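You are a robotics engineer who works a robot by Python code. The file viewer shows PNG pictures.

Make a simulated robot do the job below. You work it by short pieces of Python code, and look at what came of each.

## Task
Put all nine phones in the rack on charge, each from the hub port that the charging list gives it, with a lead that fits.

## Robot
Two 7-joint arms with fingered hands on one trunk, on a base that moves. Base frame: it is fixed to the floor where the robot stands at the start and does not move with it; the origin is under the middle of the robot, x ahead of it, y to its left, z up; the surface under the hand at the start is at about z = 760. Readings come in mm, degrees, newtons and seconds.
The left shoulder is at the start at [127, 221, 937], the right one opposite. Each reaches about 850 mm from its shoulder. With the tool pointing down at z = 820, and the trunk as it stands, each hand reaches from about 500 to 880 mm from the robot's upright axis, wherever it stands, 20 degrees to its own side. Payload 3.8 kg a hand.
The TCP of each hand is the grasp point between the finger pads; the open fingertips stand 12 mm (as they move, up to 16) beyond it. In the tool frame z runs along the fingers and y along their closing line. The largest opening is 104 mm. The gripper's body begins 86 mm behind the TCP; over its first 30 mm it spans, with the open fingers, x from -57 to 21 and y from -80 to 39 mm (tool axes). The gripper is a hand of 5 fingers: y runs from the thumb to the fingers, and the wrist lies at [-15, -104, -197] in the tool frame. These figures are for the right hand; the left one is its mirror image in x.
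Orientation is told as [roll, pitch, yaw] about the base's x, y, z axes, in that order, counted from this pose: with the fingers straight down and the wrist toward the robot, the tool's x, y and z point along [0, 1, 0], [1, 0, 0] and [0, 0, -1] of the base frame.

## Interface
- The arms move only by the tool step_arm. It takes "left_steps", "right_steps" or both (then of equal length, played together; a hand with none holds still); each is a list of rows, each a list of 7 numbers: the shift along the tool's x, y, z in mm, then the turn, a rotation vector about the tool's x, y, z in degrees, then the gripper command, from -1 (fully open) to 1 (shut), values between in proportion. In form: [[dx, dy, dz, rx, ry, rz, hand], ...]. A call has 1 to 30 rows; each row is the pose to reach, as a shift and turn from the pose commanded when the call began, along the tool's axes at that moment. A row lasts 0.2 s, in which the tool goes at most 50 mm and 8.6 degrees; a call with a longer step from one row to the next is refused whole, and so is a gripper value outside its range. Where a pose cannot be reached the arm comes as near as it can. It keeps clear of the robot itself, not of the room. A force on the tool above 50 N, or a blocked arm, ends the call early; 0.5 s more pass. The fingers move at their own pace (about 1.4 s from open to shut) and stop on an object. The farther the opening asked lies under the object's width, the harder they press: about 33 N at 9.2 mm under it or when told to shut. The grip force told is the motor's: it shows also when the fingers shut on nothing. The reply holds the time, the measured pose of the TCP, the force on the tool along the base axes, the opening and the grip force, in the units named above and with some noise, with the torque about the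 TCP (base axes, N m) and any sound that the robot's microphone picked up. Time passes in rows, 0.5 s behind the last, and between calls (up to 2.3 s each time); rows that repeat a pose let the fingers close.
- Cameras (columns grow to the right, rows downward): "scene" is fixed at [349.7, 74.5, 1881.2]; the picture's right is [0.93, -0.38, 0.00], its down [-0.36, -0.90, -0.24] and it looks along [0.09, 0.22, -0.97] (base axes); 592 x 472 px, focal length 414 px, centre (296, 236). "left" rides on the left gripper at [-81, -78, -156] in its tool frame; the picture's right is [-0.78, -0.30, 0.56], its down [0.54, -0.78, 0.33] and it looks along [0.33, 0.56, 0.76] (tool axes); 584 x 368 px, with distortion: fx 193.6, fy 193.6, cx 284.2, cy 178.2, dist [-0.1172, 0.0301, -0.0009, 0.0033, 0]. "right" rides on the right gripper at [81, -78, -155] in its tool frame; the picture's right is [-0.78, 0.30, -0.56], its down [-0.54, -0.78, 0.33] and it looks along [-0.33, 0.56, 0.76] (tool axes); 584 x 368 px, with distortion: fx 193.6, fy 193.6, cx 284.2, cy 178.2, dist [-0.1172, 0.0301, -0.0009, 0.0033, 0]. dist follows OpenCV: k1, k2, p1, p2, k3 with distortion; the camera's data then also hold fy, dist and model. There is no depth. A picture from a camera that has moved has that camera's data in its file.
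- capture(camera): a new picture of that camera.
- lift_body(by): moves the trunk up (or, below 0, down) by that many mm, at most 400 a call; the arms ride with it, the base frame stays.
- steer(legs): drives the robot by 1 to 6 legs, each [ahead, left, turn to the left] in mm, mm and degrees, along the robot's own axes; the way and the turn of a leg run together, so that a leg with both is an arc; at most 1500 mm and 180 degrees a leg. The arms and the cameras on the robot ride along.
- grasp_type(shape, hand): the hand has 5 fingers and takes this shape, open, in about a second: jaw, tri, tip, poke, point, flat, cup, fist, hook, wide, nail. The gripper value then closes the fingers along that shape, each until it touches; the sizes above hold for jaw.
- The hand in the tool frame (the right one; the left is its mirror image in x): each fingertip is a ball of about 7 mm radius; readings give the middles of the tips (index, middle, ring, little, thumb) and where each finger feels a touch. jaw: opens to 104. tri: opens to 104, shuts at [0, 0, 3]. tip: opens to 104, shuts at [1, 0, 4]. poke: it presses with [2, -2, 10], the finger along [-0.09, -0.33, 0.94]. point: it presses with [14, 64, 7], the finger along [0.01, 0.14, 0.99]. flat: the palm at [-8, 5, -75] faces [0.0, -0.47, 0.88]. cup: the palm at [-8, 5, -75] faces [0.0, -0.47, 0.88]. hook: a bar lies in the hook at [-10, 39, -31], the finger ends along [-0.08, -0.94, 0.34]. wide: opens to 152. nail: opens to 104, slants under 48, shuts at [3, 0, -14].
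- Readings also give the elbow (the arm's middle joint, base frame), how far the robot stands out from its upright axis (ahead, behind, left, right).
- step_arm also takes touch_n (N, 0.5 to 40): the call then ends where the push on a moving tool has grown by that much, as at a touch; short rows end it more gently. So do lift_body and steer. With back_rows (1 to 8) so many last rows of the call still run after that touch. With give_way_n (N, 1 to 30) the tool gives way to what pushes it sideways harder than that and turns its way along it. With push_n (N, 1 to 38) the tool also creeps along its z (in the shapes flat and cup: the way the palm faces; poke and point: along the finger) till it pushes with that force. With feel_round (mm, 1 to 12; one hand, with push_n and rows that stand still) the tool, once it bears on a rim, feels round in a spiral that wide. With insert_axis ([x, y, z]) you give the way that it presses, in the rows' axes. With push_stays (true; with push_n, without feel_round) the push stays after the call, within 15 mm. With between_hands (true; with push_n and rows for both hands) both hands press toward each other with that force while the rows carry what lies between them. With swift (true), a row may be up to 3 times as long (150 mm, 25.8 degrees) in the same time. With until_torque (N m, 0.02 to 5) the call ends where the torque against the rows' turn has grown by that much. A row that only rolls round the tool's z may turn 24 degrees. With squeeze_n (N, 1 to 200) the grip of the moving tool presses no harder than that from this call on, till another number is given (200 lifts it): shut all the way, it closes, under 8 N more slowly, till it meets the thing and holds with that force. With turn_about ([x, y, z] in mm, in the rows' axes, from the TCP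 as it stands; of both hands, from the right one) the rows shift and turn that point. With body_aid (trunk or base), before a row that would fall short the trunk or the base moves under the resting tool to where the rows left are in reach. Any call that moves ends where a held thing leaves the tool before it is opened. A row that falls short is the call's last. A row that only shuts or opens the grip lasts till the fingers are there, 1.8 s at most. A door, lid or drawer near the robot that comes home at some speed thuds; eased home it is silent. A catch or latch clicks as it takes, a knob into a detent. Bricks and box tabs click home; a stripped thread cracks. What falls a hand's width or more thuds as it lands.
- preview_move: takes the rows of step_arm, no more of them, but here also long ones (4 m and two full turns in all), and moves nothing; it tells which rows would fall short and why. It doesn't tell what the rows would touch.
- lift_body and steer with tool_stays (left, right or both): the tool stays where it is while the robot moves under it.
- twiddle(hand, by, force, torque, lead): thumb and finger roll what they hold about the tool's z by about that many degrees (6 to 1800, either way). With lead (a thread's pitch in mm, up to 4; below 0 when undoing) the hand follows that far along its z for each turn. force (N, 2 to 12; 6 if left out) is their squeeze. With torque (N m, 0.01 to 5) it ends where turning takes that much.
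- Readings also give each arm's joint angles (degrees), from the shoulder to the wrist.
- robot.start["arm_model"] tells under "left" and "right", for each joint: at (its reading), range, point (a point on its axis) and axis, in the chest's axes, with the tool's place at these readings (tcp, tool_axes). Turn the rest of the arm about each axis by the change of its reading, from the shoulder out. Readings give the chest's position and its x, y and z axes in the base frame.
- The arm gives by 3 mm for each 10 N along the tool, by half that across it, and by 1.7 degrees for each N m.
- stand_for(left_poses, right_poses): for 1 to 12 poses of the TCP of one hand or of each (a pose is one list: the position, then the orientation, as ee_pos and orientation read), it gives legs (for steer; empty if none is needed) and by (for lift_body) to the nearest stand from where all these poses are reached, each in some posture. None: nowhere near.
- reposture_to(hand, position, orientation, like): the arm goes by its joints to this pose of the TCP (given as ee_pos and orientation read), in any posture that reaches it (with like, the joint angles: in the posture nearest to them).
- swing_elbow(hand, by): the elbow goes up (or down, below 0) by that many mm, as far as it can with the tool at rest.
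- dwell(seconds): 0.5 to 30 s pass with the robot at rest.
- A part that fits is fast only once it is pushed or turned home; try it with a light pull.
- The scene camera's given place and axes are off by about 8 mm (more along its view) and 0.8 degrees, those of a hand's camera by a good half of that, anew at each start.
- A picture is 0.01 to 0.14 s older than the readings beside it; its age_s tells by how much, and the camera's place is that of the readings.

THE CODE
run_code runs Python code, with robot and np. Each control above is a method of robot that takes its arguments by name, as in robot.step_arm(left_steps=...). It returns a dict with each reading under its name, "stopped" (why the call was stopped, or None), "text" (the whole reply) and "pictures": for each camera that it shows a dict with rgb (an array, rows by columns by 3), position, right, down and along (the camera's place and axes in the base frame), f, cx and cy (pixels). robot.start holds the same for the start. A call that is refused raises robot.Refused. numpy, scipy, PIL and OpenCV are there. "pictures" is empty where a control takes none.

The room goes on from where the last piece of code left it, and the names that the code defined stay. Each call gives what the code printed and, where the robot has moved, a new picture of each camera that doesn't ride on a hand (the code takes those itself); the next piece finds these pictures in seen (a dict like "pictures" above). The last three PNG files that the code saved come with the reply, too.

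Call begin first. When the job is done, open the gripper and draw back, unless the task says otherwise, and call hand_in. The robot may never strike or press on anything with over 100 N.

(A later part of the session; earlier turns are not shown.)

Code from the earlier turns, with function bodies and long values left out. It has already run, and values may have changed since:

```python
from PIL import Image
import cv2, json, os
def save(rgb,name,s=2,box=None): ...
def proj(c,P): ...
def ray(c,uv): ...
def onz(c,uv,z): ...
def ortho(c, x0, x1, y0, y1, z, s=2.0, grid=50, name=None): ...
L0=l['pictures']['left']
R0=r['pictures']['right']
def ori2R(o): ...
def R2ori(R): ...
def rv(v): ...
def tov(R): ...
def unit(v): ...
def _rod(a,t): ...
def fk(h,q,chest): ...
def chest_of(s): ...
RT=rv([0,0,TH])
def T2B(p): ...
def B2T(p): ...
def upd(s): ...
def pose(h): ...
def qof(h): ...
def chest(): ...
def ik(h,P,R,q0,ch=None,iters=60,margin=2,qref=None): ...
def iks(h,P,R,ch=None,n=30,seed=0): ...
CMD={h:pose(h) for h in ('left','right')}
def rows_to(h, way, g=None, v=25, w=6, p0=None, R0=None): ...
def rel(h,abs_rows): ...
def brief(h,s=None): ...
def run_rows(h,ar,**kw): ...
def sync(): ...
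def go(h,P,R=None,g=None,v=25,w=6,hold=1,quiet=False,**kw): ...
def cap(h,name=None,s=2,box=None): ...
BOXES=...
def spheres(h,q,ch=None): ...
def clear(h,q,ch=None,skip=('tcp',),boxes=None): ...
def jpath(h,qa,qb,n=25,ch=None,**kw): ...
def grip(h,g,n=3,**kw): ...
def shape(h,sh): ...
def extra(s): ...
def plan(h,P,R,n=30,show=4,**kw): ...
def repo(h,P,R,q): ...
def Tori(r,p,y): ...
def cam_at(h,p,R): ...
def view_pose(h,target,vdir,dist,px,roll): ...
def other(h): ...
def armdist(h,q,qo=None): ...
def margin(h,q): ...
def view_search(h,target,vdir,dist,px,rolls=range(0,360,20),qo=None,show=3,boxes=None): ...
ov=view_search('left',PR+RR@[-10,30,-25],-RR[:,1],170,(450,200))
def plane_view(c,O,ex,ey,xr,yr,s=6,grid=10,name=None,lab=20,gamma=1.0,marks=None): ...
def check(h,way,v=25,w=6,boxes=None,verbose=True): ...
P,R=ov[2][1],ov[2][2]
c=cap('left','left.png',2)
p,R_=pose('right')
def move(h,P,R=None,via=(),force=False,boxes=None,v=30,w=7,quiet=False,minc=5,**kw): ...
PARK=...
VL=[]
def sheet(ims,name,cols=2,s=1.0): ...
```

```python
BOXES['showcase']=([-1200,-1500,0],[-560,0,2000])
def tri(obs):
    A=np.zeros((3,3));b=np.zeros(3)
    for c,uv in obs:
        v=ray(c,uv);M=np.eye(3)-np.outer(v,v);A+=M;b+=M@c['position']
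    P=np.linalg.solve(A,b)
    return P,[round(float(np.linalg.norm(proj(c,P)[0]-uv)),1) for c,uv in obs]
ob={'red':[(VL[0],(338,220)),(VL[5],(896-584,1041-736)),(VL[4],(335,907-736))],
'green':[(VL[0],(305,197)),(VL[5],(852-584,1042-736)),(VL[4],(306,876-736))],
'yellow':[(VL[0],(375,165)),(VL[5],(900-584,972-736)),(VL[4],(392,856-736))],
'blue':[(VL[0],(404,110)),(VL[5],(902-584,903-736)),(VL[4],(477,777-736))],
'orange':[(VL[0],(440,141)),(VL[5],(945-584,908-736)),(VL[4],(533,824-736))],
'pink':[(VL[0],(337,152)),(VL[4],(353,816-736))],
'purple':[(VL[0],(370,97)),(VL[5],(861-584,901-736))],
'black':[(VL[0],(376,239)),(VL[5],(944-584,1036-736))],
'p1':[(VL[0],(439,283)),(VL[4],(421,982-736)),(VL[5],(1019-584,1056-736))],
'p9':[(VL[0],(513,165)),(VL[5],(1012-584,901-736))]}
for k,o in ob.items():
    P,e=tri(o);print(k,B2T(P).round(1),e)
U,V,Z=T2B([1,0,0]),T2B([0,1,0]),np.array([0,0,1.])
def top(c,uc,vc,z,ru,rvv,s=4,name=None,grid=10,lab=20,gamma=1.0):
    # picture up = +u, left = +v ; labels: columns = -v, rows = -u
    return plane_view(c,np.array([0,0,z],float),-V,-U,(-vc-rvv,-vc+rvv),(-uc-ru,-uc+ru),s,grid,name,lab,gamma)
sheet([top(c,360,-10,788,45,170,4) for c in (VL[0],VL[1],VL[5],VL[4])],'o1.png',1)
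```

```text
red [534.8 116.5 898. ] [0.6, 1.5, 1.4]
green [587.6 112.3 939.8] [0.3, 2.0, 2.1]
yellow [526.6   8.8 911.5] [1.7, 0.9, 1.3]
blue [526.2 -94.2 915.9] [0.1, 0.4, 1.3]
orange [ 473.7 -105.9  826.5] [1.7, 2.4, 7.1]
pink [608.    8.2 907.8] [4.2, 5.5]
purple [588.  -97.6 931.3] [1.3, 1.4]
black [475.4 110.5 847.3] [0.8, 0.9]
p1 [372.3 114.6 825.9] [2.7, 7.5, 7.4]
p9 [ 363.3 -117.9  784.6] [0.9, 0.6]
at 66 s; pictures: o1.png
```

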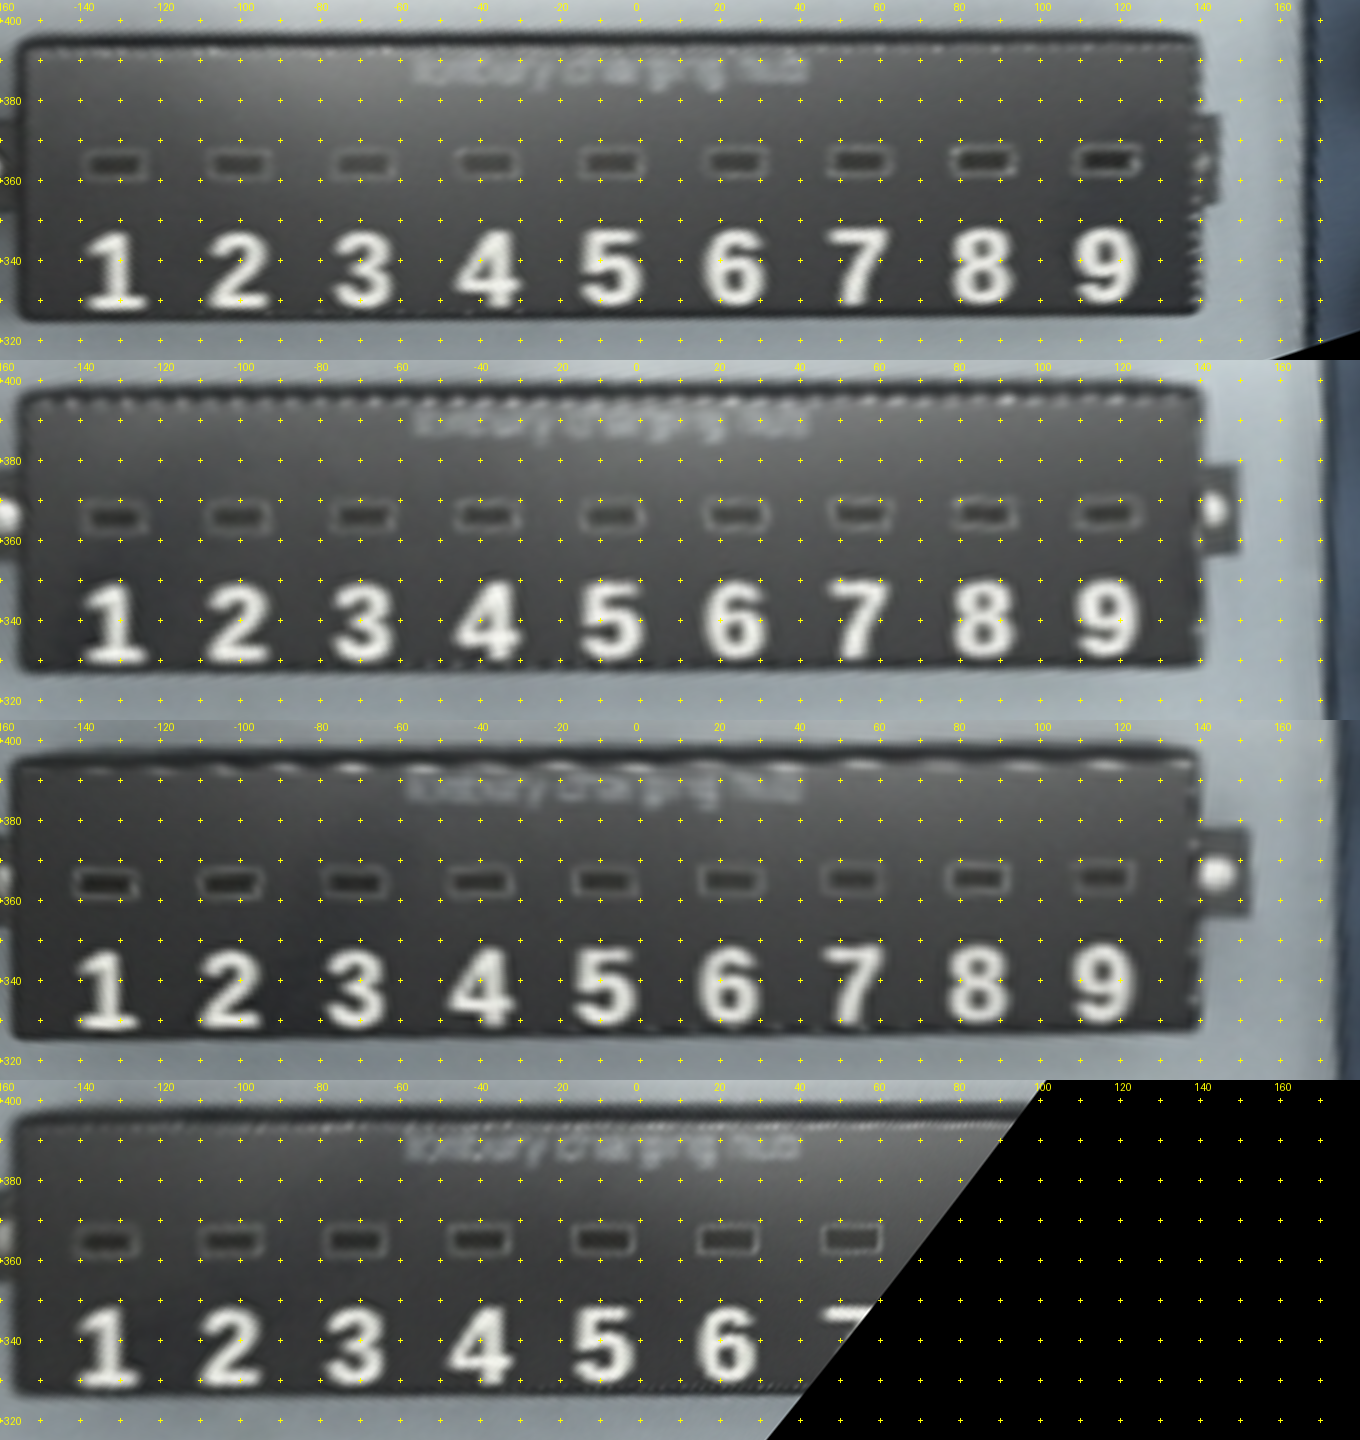

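```python
def look(h,target,vdir,dist,pxs=None,boxes=None,rolls=range(0,360,15),tries=4,quiet=True,minc=12):
    # pick the nearest clear hand pose that puts target in the free part of the picture
    pxs=pxs or ([(480,200),(500,150),(450,270),(420,200)] if h=='left' else [(90,200),(70,150),(120,270),(150,200)])
    q0=qof(h);p0,R0=CMD[h];c=[]
    for px in pxs:
        for ro in rolls:
            P,R=view_pose(h,target,vdir,dist,px,ro)
            a=np.linalg.norm(tov(R0.T@R))
            if a>150 or P[2]<775: continue
            q,e=ik(h,P,R,q0,iters=40)
            if e>.5: continue
            cl=clear(h,q,skip=(),boxes=boxes)[0];ad=armdist(h,q)
            if cl<minc or ad<20: continue
            c.append((min(margin(h,q),20)+min(cl,30)-0.15*a,P,R,px))
    c.sort(key=lambda a:-a[0])
    for sc,P,R,px in c[:tries]:
        for via in ([],[(np.r_[p0[:2],max(p0[2],P[2])+60],R0),(np.r_[P[:2],max(p0[2],P[2])+60],R)]):
            ok,cl,ad=check(h,via+[(P,R)],30,7,boxes,verbose=False)
            if ok and cl[0]>=5 and ad>=10:
                move(h,P,R,via,force=True,quiet=quiet);return cap(h)
    print('  no view',len(c));return None
new=[]
for tg,vd,d in [((365,70,788),(0.1,-0.1,-1),120),((350,235,764),(0,0,-1),130),((527,110,910),(0.1,-0.1,-1),110),((555,5,920),(0.0,-0.2,-1),120),((555,-95,920),(0.1,-0.3,-1),120),((365,-60,788),(0.3,-0.3,-1),150)]:
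    c=look('left',T2B(tg),T2B(vd),d)
    if c is not None: new.append(c);VL.append(c)
brief('left')
sheet([c['rgb'] for c in new],'o1.png',2,1.3)
```

```text
no view 0
  no view 0
  no view 4
left T [548.7 259.8 893.7] ori [20.4, 6.9, 22.7] F [ 0.5  0.5 -0.1] gap 13.8 gf 0.2 q [ 65  30 -57  56  28 -73  28] elb [ 161.  273. 1114.] stop None
at 77 s; pictures: scene, o1.png
```

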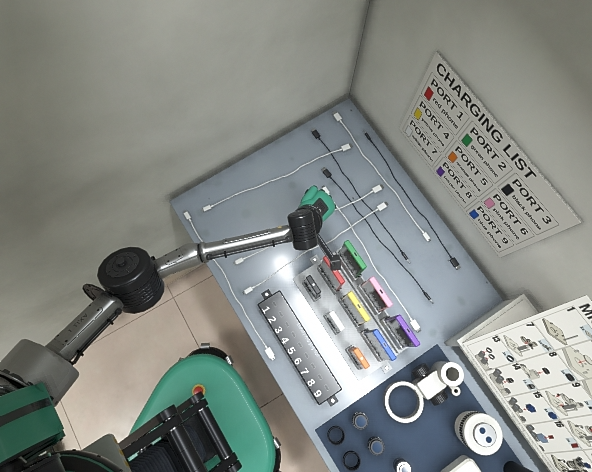

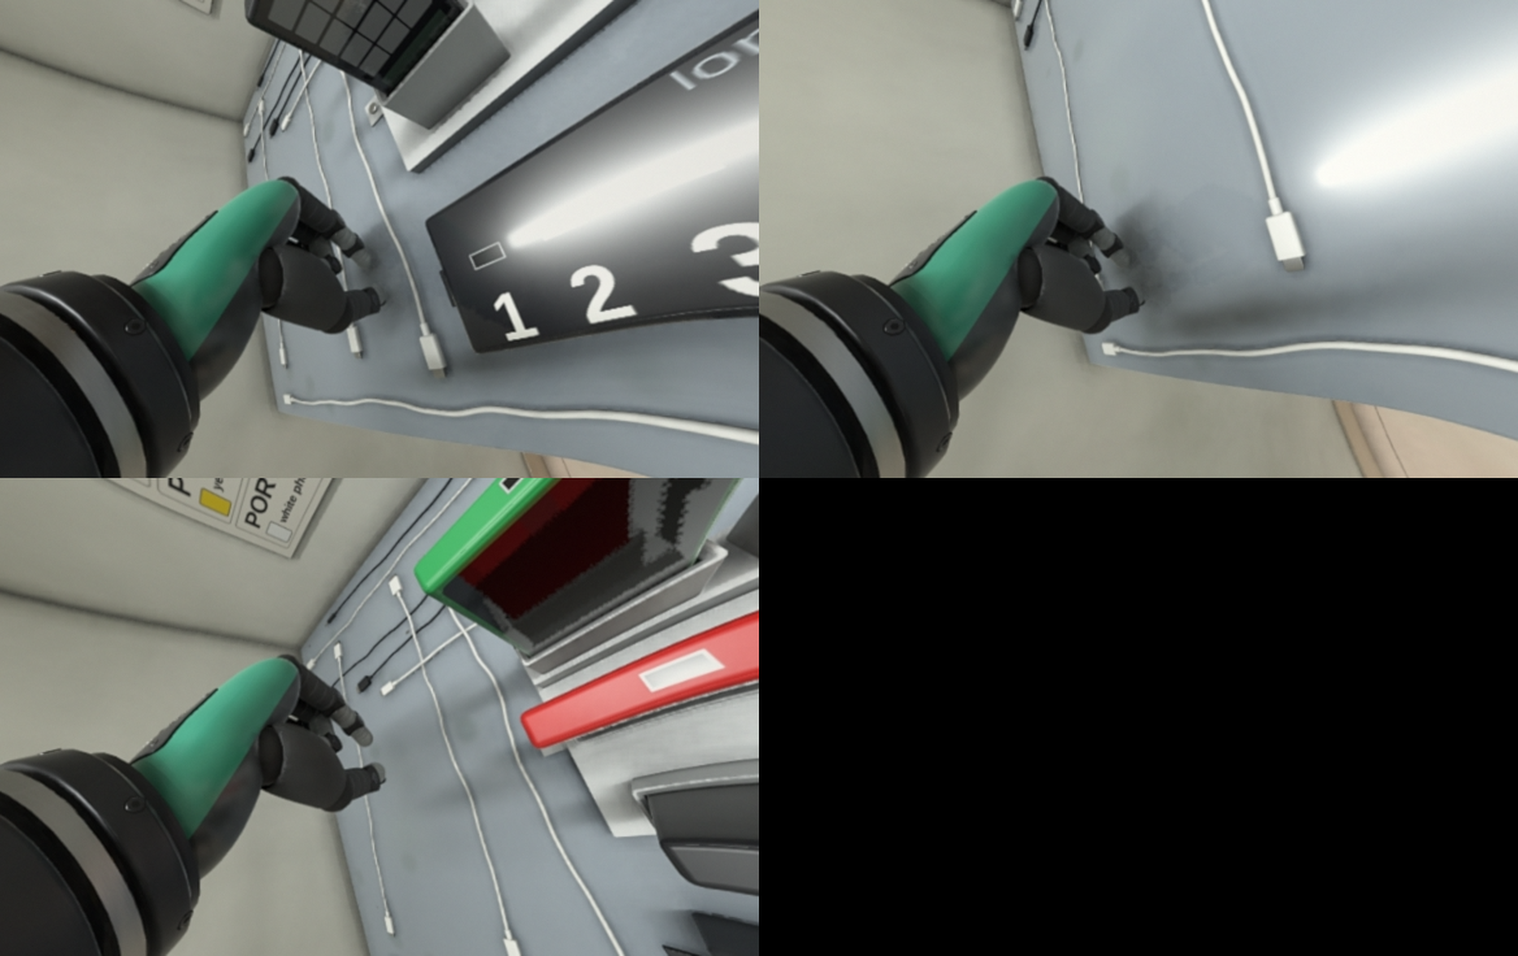

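```python
a,b,c=new
ims=[top(a,365,132,788,15,20,12,grid=5,lab=10),top(c,527,112,912,15,20,12,grid=5,lab=10),top(c,588,112,932,15,20,12,grid=5,lab=10),
top(a,320,195,765,25,20,12,grid=5,lab=10),top(b,340,275,765,25,20,12,grid=5,lab=10),top(VL[4],285,25,765,15,20,12,grid=5,lab=10)]
sheet(ims,'o1.png',3)
save(c['rgb'],'left.png',2)
```

```text
at 77 s; pictures: o1.png, left.png
```

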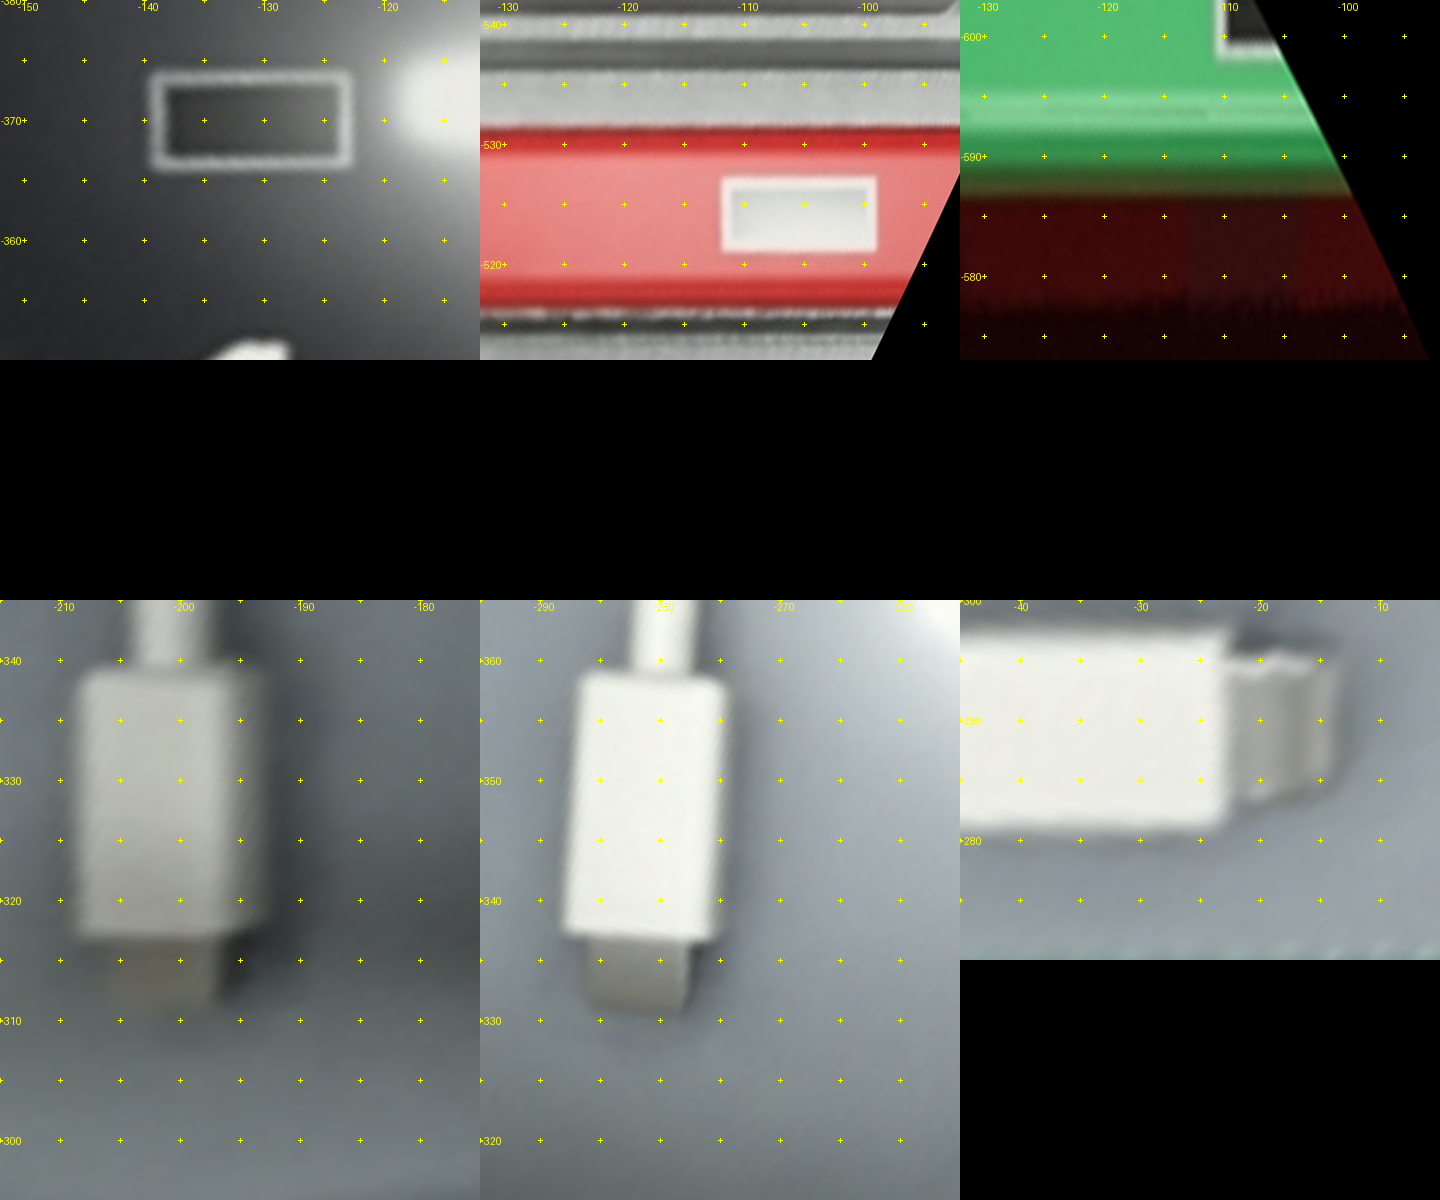

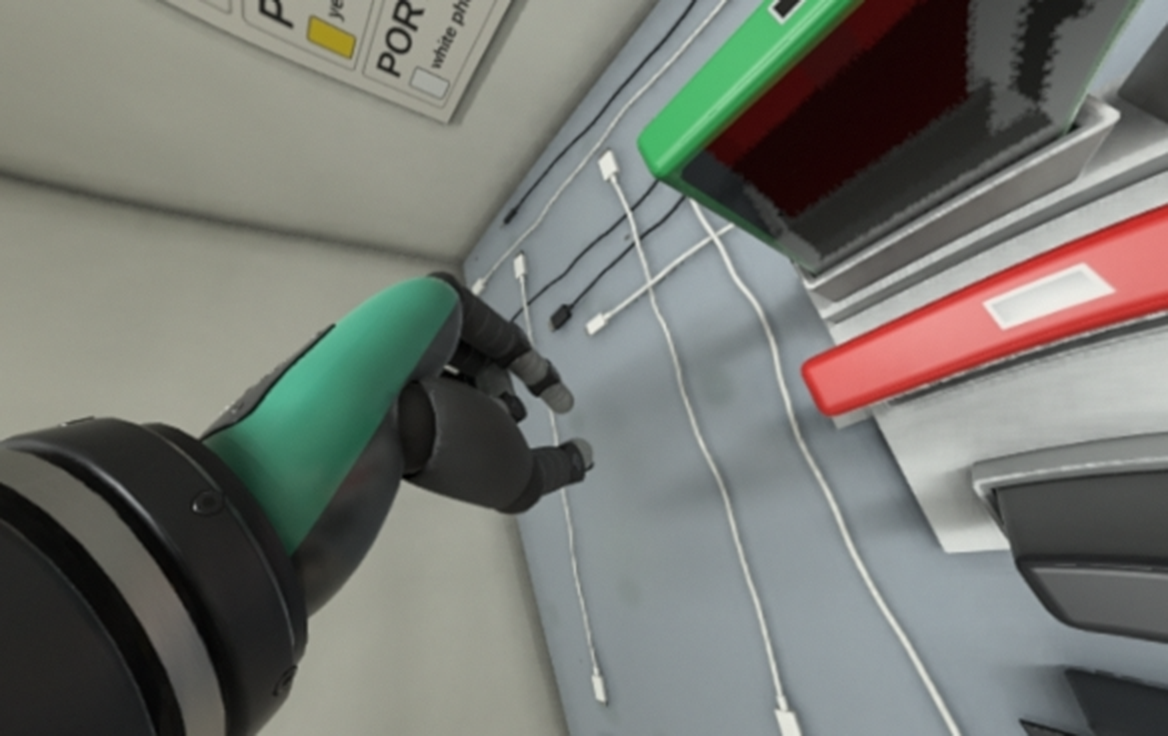

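```python
move('left',T2B([500,250,1020]),Tori(10,0,10),force=True)
n0=len(VL)
def insR(h,t=55,yaw=0):
    # tool pose for plugging: closing line along v, hand leaning t deg toward the robot
    t=np.radians(t);z=np.array([np.sin(t),0,-np.cos(t)]);y=np.array([0,1.,0])*(1 if h=='right' else -1)
    return RT@rv([0,0,yaw])@np.array([np.cross(y,z),y,z]).T
for pos,R in [((420,150,1000),insR('left',20)),((380,80,960),insR('left',40)),((360,-10,900),insR('left',40)),((480,0,1020),insR('left',45,20)),((560,-30,1020),Tori(10,-15,-20)),((600,60,1020),Tori(15,0,0)),((420,180,940),Tori(10,0,20))]:
    via=[]
    p0=CMD['left'][0]
    if B2T(p0)[2]<990 and pos[2]>990: via=[(np.r_[p0[:2],1020],CMD['left'][1])]
    s=move('left',T2B(pos),R,via=via)
    if s: VL.append(cap('left'))
move('left',*PARK['left'])
sheet([c['rgb'] for c in VL[n0:]],'o1.png',2)
```

```text
!! short/stop None 4.6 0.5
left T [ 496.7  248.4 1022.8] ori [10.3, -0.4, 20.5] F [-0.3 -0.2  0.3] gap 13.8 gf 0.0 q [ 62  48 -48  91  38 -83  35] elb [ 109.  353. 1134.] stop None
left T [423.5 151.7 999.9] ori [19.9, -0.5, -79.4] F [-0.1  0.7  0. ] gap 13.8 gf 0.0 q [ 54  57 -45  95  97 -69 -71] elb [  70.  381. 1131.] stop None
  !! short/stop None 4.1 0.6
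left T [383.6  81.9 959.9] ori [39.7, -0.3, -79.1] F [ 0.4 -0.1 -0.2] gap 13.8 gf 0.0 q [ 38  65 -47 120  72 -40 -59] elb [  24.  405. 1120.] stop None
left T [360.1 -10.8 900.9] ori [40.1, 0.1, -79.6] F [-0.7  0.1 -0.7] gap 13.8 gf 0.0 q [ 34  49 -54 119  45 -43 -45] elb [  46.  351. 1054.] stop None
left T [ 479.5    0.  1020.5] ori [45.1, -0.2, -59.9] F [0.4 0.3 0.1] gap 13.8 gf 0.1 q [ 52  35 -50 108  34 -61 -29] elb [ 119.  298. 1070.] stop None
left T [ 559.3  -31.6 1022. ] ori [9.9, -14.8, -9.7] F [ 0.4 -1.  -0.9] gap 13.8 gf 0.1 q [ 56  12 -40  81  16 -69  18] elb [ 166.  192. 1067.] stop None
left T [ 599.3   60.3 1019.9] ori [15.0, 0.0, 10.5] F [ 0.3 -0.1  0.6] gap 13.8 gf 0.1 q [ 72   4 -39  50  12 -79  20] elb [ 202.  151. 1139.] stop None
left T [418.9 180.  940. ] ori [9.8, -0.1, 30.2] F [-0.5  0.2  0.4] gap 13.8 gf 0.0 q [ 33  33 -29 108  10 -98  43] elb [  69.  293. 1020.] stop None
left T [ 381.2  281.8 1181.6] ori [0.0, -35.3, -9.7] F [-0.3 -0.6  0.4] gap 13.8 gf 0.0 q [  8  51  30 121  75 -64  -7] elb [ -41.  386. 1059.] stop None
at 95 s; pictures: scene, o1.png
```

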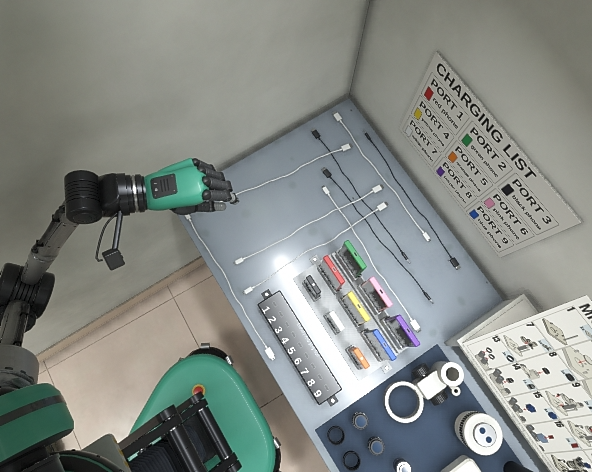

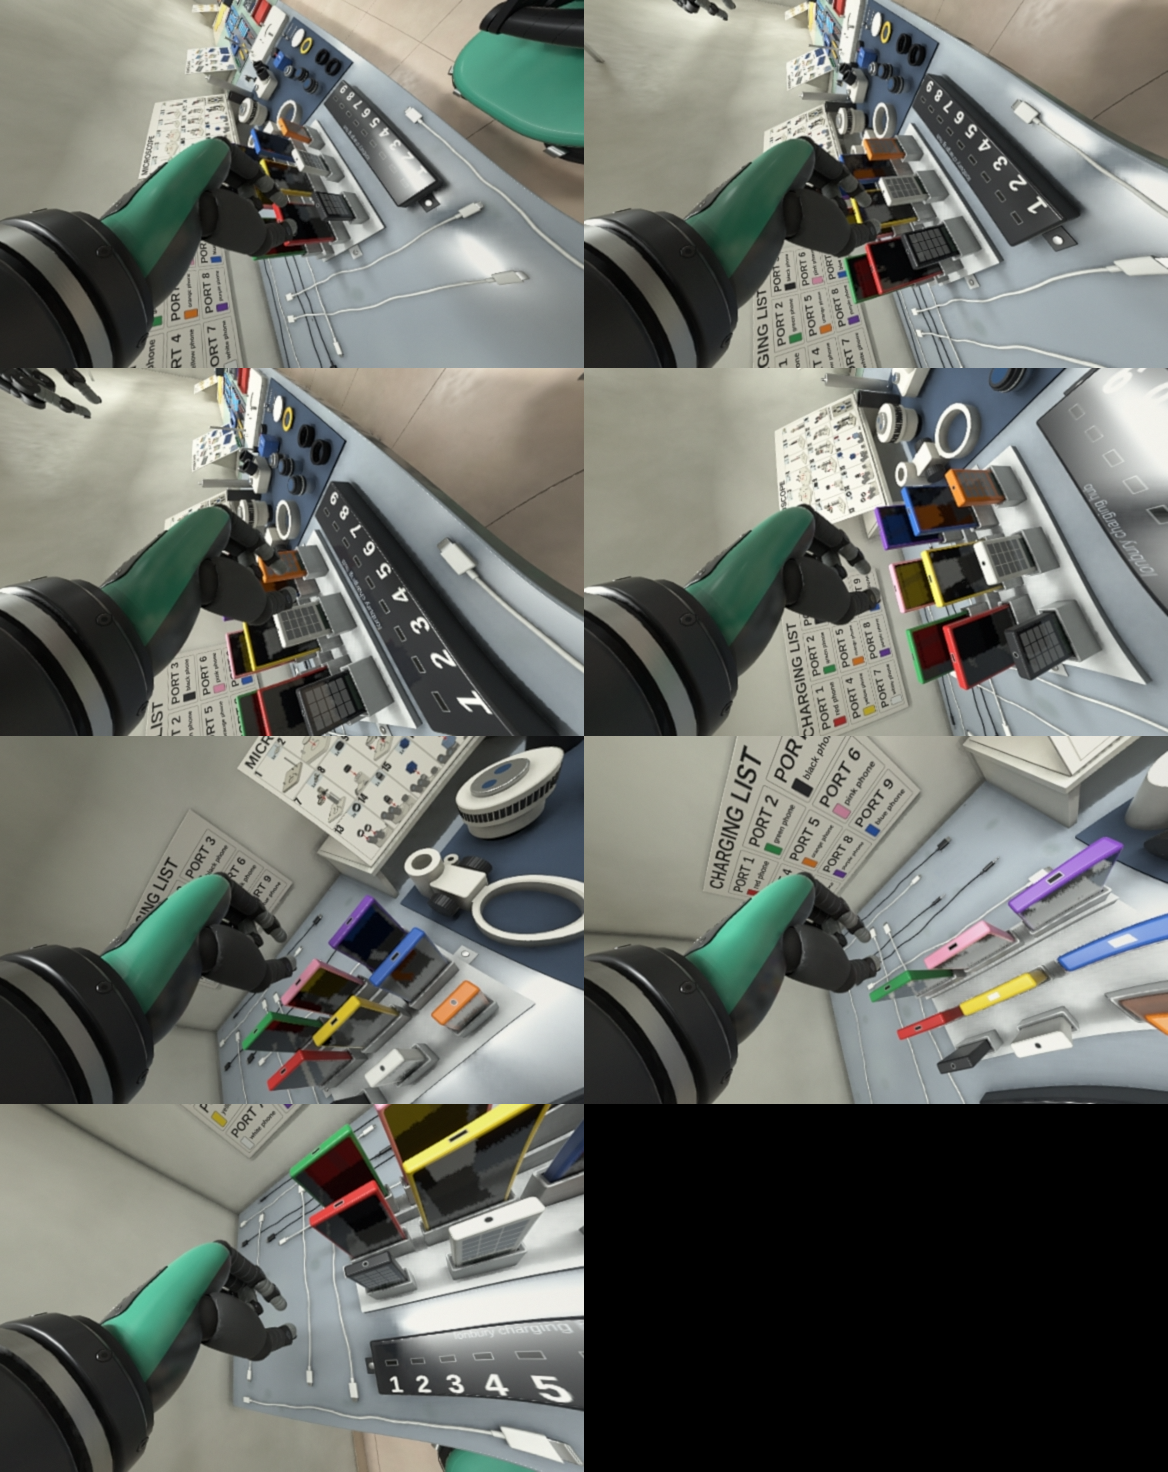

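```python
VR=[]
for pos,R in [((500,-130,1060),Tori(0,0,30)),((500,-60,1020),Tori(0,15,45)),((430,-20,1020),Tori(0,20,20)),((450,0,1040),Tori(20,10,70)),((480,-120,1040),Tori(-20,10,0)),((520,20,1020),Tori(0,10,60)),((420,-100,1000),insR('right',20)),((380,-60,960),insR('right',40)),((360,30,900),insR('right',40)),((480,0,1020),insR('right',45,-20)),((560,30,1020),Tori(-10,-15,20)),((600,-60,1020),Tori(-15,0,0))]:
    via=[]
    p0=CMD['right'][0]
    if B2T(p0)[2]<990 and pos[2]>990: via=[(np.r_[p0[:2],1020],CMD['right'][1])]
    s=move('right',T2B(pos),R,via=via)
    if s: VR.append(cap('right'))
sheet([c['rgb'] for c in VR],'o1.png',3,0.9)
```

```text
right T [ 499.1 -129.6 1059.2] ori [-0.3, 0.2, 40.5] F [-0.2  0.7 -0.7] gap 12.8 gf 0.0 q [ 68  22 -46  83  50 -81  12] elb [ 184. -384. 1124.] stop None
right T [ 499.9  -61.5 1018.8] ori [-0.2, 15.0, 55.2] F [-0.3  1.  -0.8] gap 12.8 gf 0.0 q [ 77   3 -52  53  55 -85  -6] elb [ 209. -284. 1158.] stop None
right T [ 429.6  -19.3 1020.8] ori [-0.4, 20.0, 30.2] F [ 1.1  0.6 -0.5] gap 12.8 gf 0.0 q [ 73   2 -56  69  47 -97  32] elb [ 204. -282. 1142.] stop None
right T [ 449.5    1.9 1040.5] ori [20.1, 10.0, 80.8] F [0.9 0.5 0. ] gap 12.8 gf 0.1 q [ 83  -6 -49  32  78 -89 -29] elb [ 209. -238. 1194.] stop None
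right T [ 480.3 -121.1 1040.5] ori [-19.9, 9.9, 10.4] F [-0.7  0.5 -0.2] gap 12.8 gf 0.0 q [ 85  12 -74  72  45 -98  44] elb [ 211. -324. 1191.] stop None
  NOT MOVED
  check 9 rows ikerr 5.4 margin 4 (71.0, 'h2-rack') arm 217 q [ 91. -19. -59.   8.  74. -70. -36.] | right hand would fall short: row 9 (row 9: the arm is stretched; short by 3.0 mm and 1.0 degrees; the last pose is in reach with the trunk moved by -50.0 mm; with body_aid the robot looks for a place from which the rows are in reach)
right T [419.2 -99.5 998.6] ori [-20.0, -0.1, 100.5] F [-0.5  0.1  0.8] gap 12.8 gf 0.1 q [ 72  38 -68  98  82 -59 -44] elb [ 158. -454. 1145.] stop None
right T [378.7 -59.4 958.6] ori [-39.9, -0.2, 100.4] F [ 0.1 -0.6  0. ] gap 12.8 gf 0.1 q [ 63  42 -76 116  43 -46 -23] elb [ 133. -468. 1110.] stop None
right T [358.7  28.9 900.2] ori [-39.9, -0.1, 100.3] F [-0.  -1.1  0.7] gap 12.8 gf 0.0 q [ 56  25 -79 106  26 -48 -16] elb [ 145. -390. 1059.] stop None
right T [ 479.7    0.1 1019.7] ori [-45.1, -0.1, 80.4] F [-0.4 -0.2 -1.4] gap 12.8 gf 0.1 q [ 69  16 -71  93  26 -62  -9] elb [ 190. -349. 1115.] stop None
right T [ 560.    28.8 1019.6] ori [-9.8, -15.2, 30.5] F [0.2 0.1 0.8] gap 12.8 gf 0.0 q [ 72  -3 -62  59  18 -64  37] elb [ 200. -254. 1130.] stop None
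  NOT MOVED
  check 4 rows ikerr 17.6 margin 9 (77.0, 'h2-rack') arm 167 q [ 84. -13. -60.  27.  22. -73.  35.] | right hand would fall short: row 4 (row 4: the arm is stretched; short by 13.0 mm and 3.0 degrees; the last pose is in reach with the trunk moved by -50.0 mm; with body_aid the robot looks for a place from which the rows are in reach)
at 116 s; pictures: scene, o1.png
```

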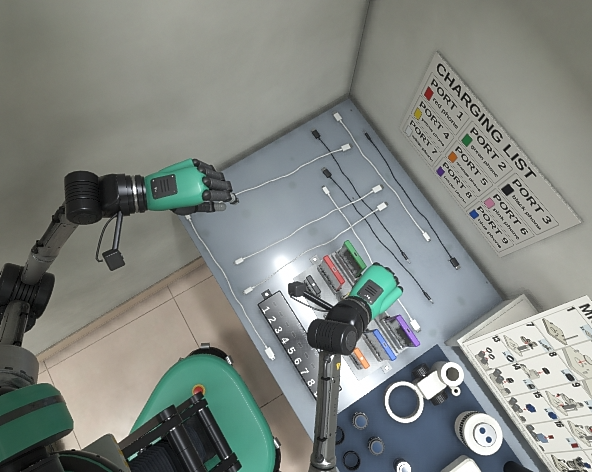

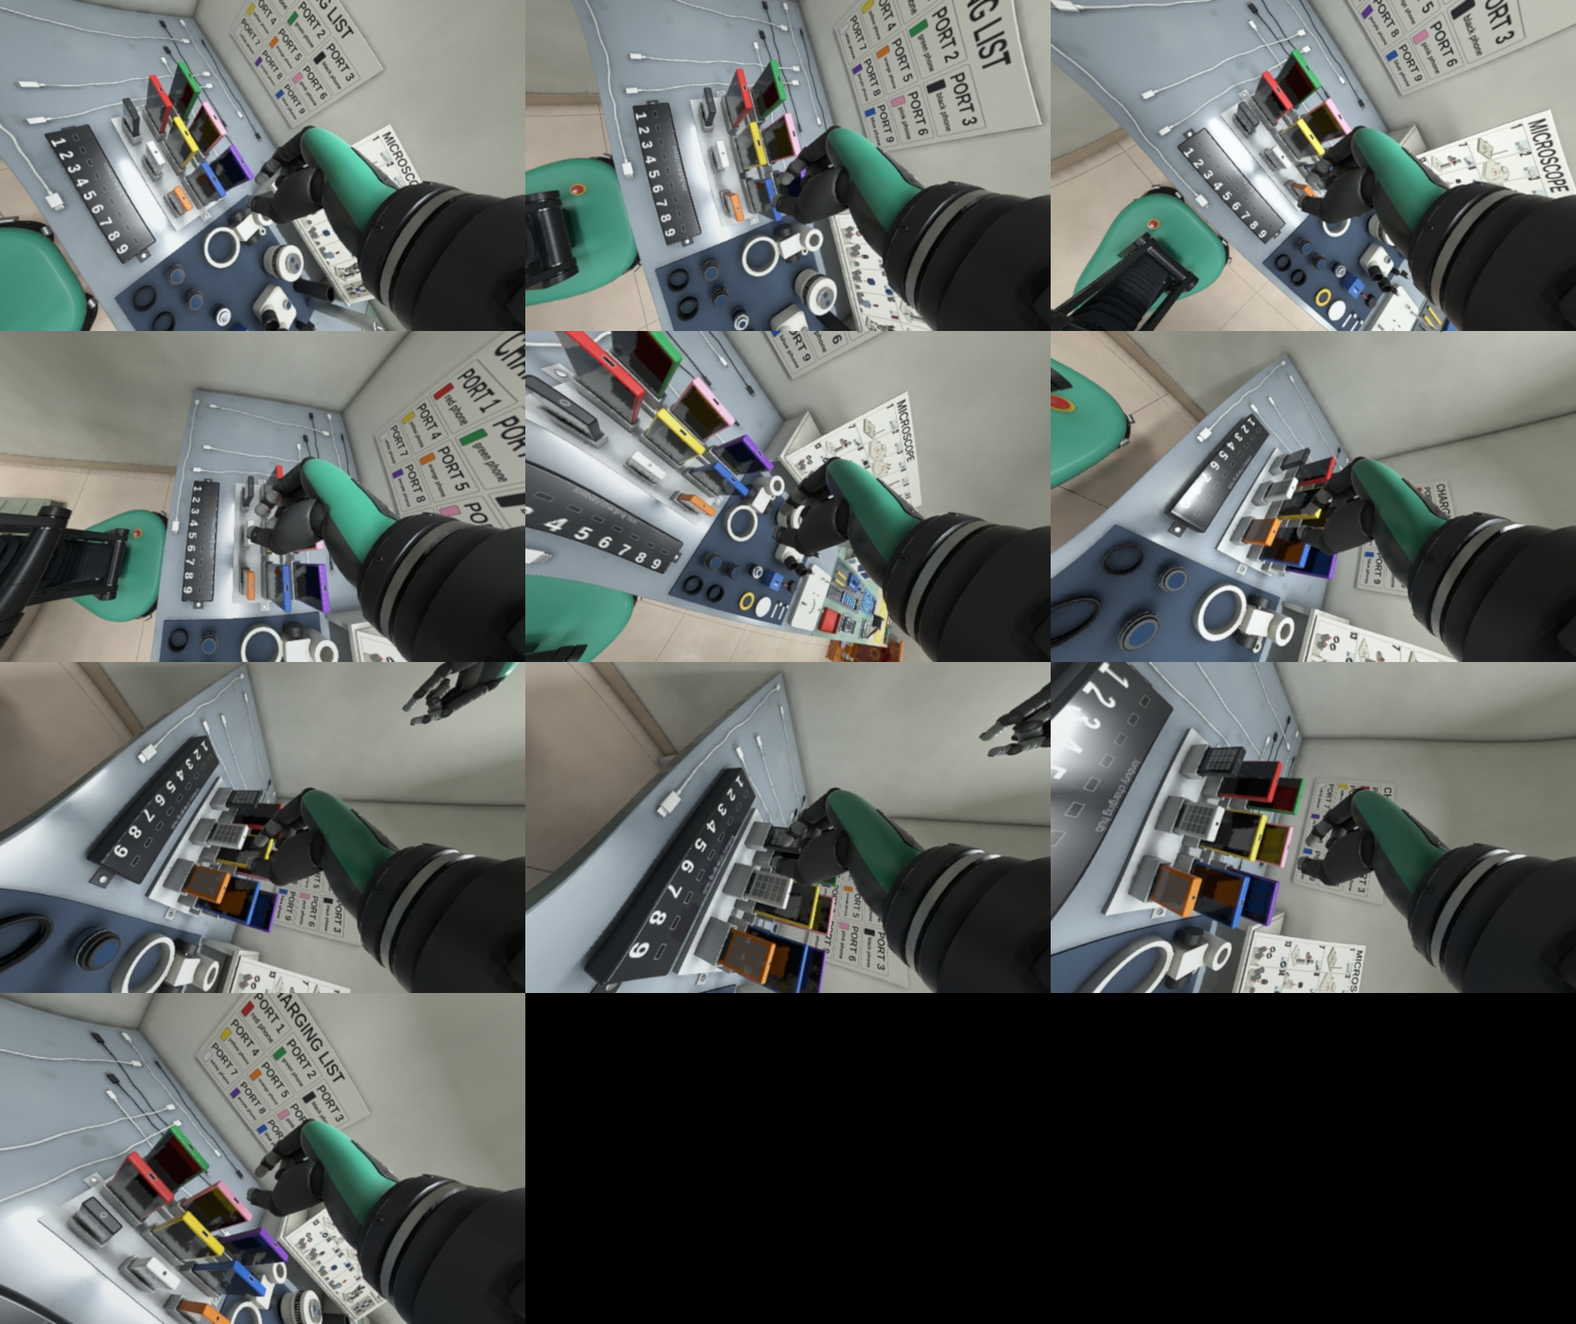

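```python
from scipy.optimize import least_squares
from scipy import ndimage as ndi
for c,h in ((L0,'left'),(R0,'right')):
    c['hand']=h;c['tcp']=np.array(robot.start[h+'_ee_pos']);c['R']=ori2R(robot.start[h+'_orientation'])
HM={}
m=np.zeros((368,584),np.uint8);cv2.fillPoly(m,[np.array([(0,210),(95,205),(170,145),(222,130),(265,160),(295,195),(302,235),(265,262),(205,250),(160,305),(155,368),(0,368)])],1);HM['left']=m
m=np.zeros((368,584),np.uint8);cv2.fillPoly(m,[np.array([(584,210),(470,195),(440,200),(400,160),(345,133),(300,165),(275,200),(272,230),(305,250),(360,240),(395,290),(400,320),(435,368),(584,368)])],1);HM['right']=m
CORR={'left':np.zeros(6),'right':np.zeros(6),'scene':np.zeros(6)}
def fix(c,x=None):
    x=CORR[c.get('hand','scene')] if x is None else x
    if 'raw' in c: c=c['raw']
    M=np.array([c['right'],c['down'],c['along']]).T
    d=dict(c);d['raw']=c;d['position']=c['position']+M@x[:3];M=M@rv(x[3:6])
    d['right'],d['down'],d['along']=M.T
    return d
def gray(c):
    c=c.get('raw',c)
    if 'g' not in c: c['g']=np.asarray(c['rgb']).astype(np.float32).mean(2)
    return c['g']
def patch(c,O,ex,ey,rx,ry,s=4,col=False):
    xs=np.arange(-rx*s,rx*s+1)/s;ys=np.arange(-ry*s,ry*s+1)/s
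    X,Y=np.meshgrid(xs,ys);P=O+X[...,None]*ex+Y[...,None]*ey
    uv=proj(c,P.reshape(-1,3)).astype(np.float32).reshape(X.shape+(2,))
    src=np.asarray(c['rgb']).astype(np.float32) if col else gray(c)
    return cv2.remap(src,uv[...,0],uv[...,1],cv2.INTER_CUBIC,borderMode=cv2.BORDER_REPLICATE)
def visible(c,O,ex,ey,rx,ry):
    P=np.array([O+a*rx*ex+b*ry*ey for a in(-1,0,1) for b in(-1,0,1)])
    d=P-c['position']
    if ((d@c['along'])/np.linalg.norm(d,axis=1)).min()<0.42: return False
    uv=proj(c,P);H,W=c['rgb'].shape[:2]
    if (uv<1).any() or (uv[:,0]>W-2).any() or (uv[:,1]>H-2).any(): return False
    if c.get('hand') in HM and HM[c['hand']][uv[:,1].astype(int),uv[:,0].astype(int)].any(): return False
    return True
def res_of(c,O,ex,ey):
    uv=proj(c,[O,O+ex,O+ey]);return np.linalg.svd(uv[1:]-uv[0])[1]
def peak(r):
    j,i=np.unravel_index(np.argmax(r),r.shape);dx=dy=0
    if 0<i<r.shape[1]-1: dx=0.5*(r[j,i-1]-r[j,i+1])/(r[j,i-1]-2*r[j,i]+r[j,i+1]-1e-12)
    if 0<j<r.shape[0]-1: dy=0.5*(r[j-1,i]-r[j+1,i])/(r[j-1,i]-2*r[j,i]+r[j+1,i]-1e-12)
    return i+dx,j+dy,r[j,i]
def match(c,tp,O,ex,ey,rx,ry,sr,s=4):
    im=patch(c,O,ex,ey,rx+sr,ry+sr,s)
    hp=lambda a:cv2.GaussianBlur(a,(0,0),s*0.6)
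    i,j,sc=peak(cv2.matchTemplate(hp(im),hp(tp),cv2.TM_CCOEFF_NORMED))
    P=O+ex*(i/s-sr)+ey*(j/s-sr)
    return P,sc
LM={}
ref=VL[5]
for k in range(9):
    O=T2B([339,133-31*k,788]);LM['d%d'%(k+1)]=dict(P=O,ex=-V,ey=-U,rx=11,ry=12,tp=patch(ref,O,-V,-U,11,12))
plane_view(VL[1],T2B([888,0,0]),-V,-Z,(-450,50),(-1200,-800),2,50,'o1.png',50)
plane_view(VL[14],T2B([888,0,0]),-V,-Z,(-450,50),(-1200,-800),2,50,'o2.png',50)
plane_view(VR[0],T2B([888,0,0]),-V,-Z,(-450,50),(-1200,-800),2,50,'o3.png',50)
```

```text
at 116 s; pictures: o1.png, o2.png, o3.png
```

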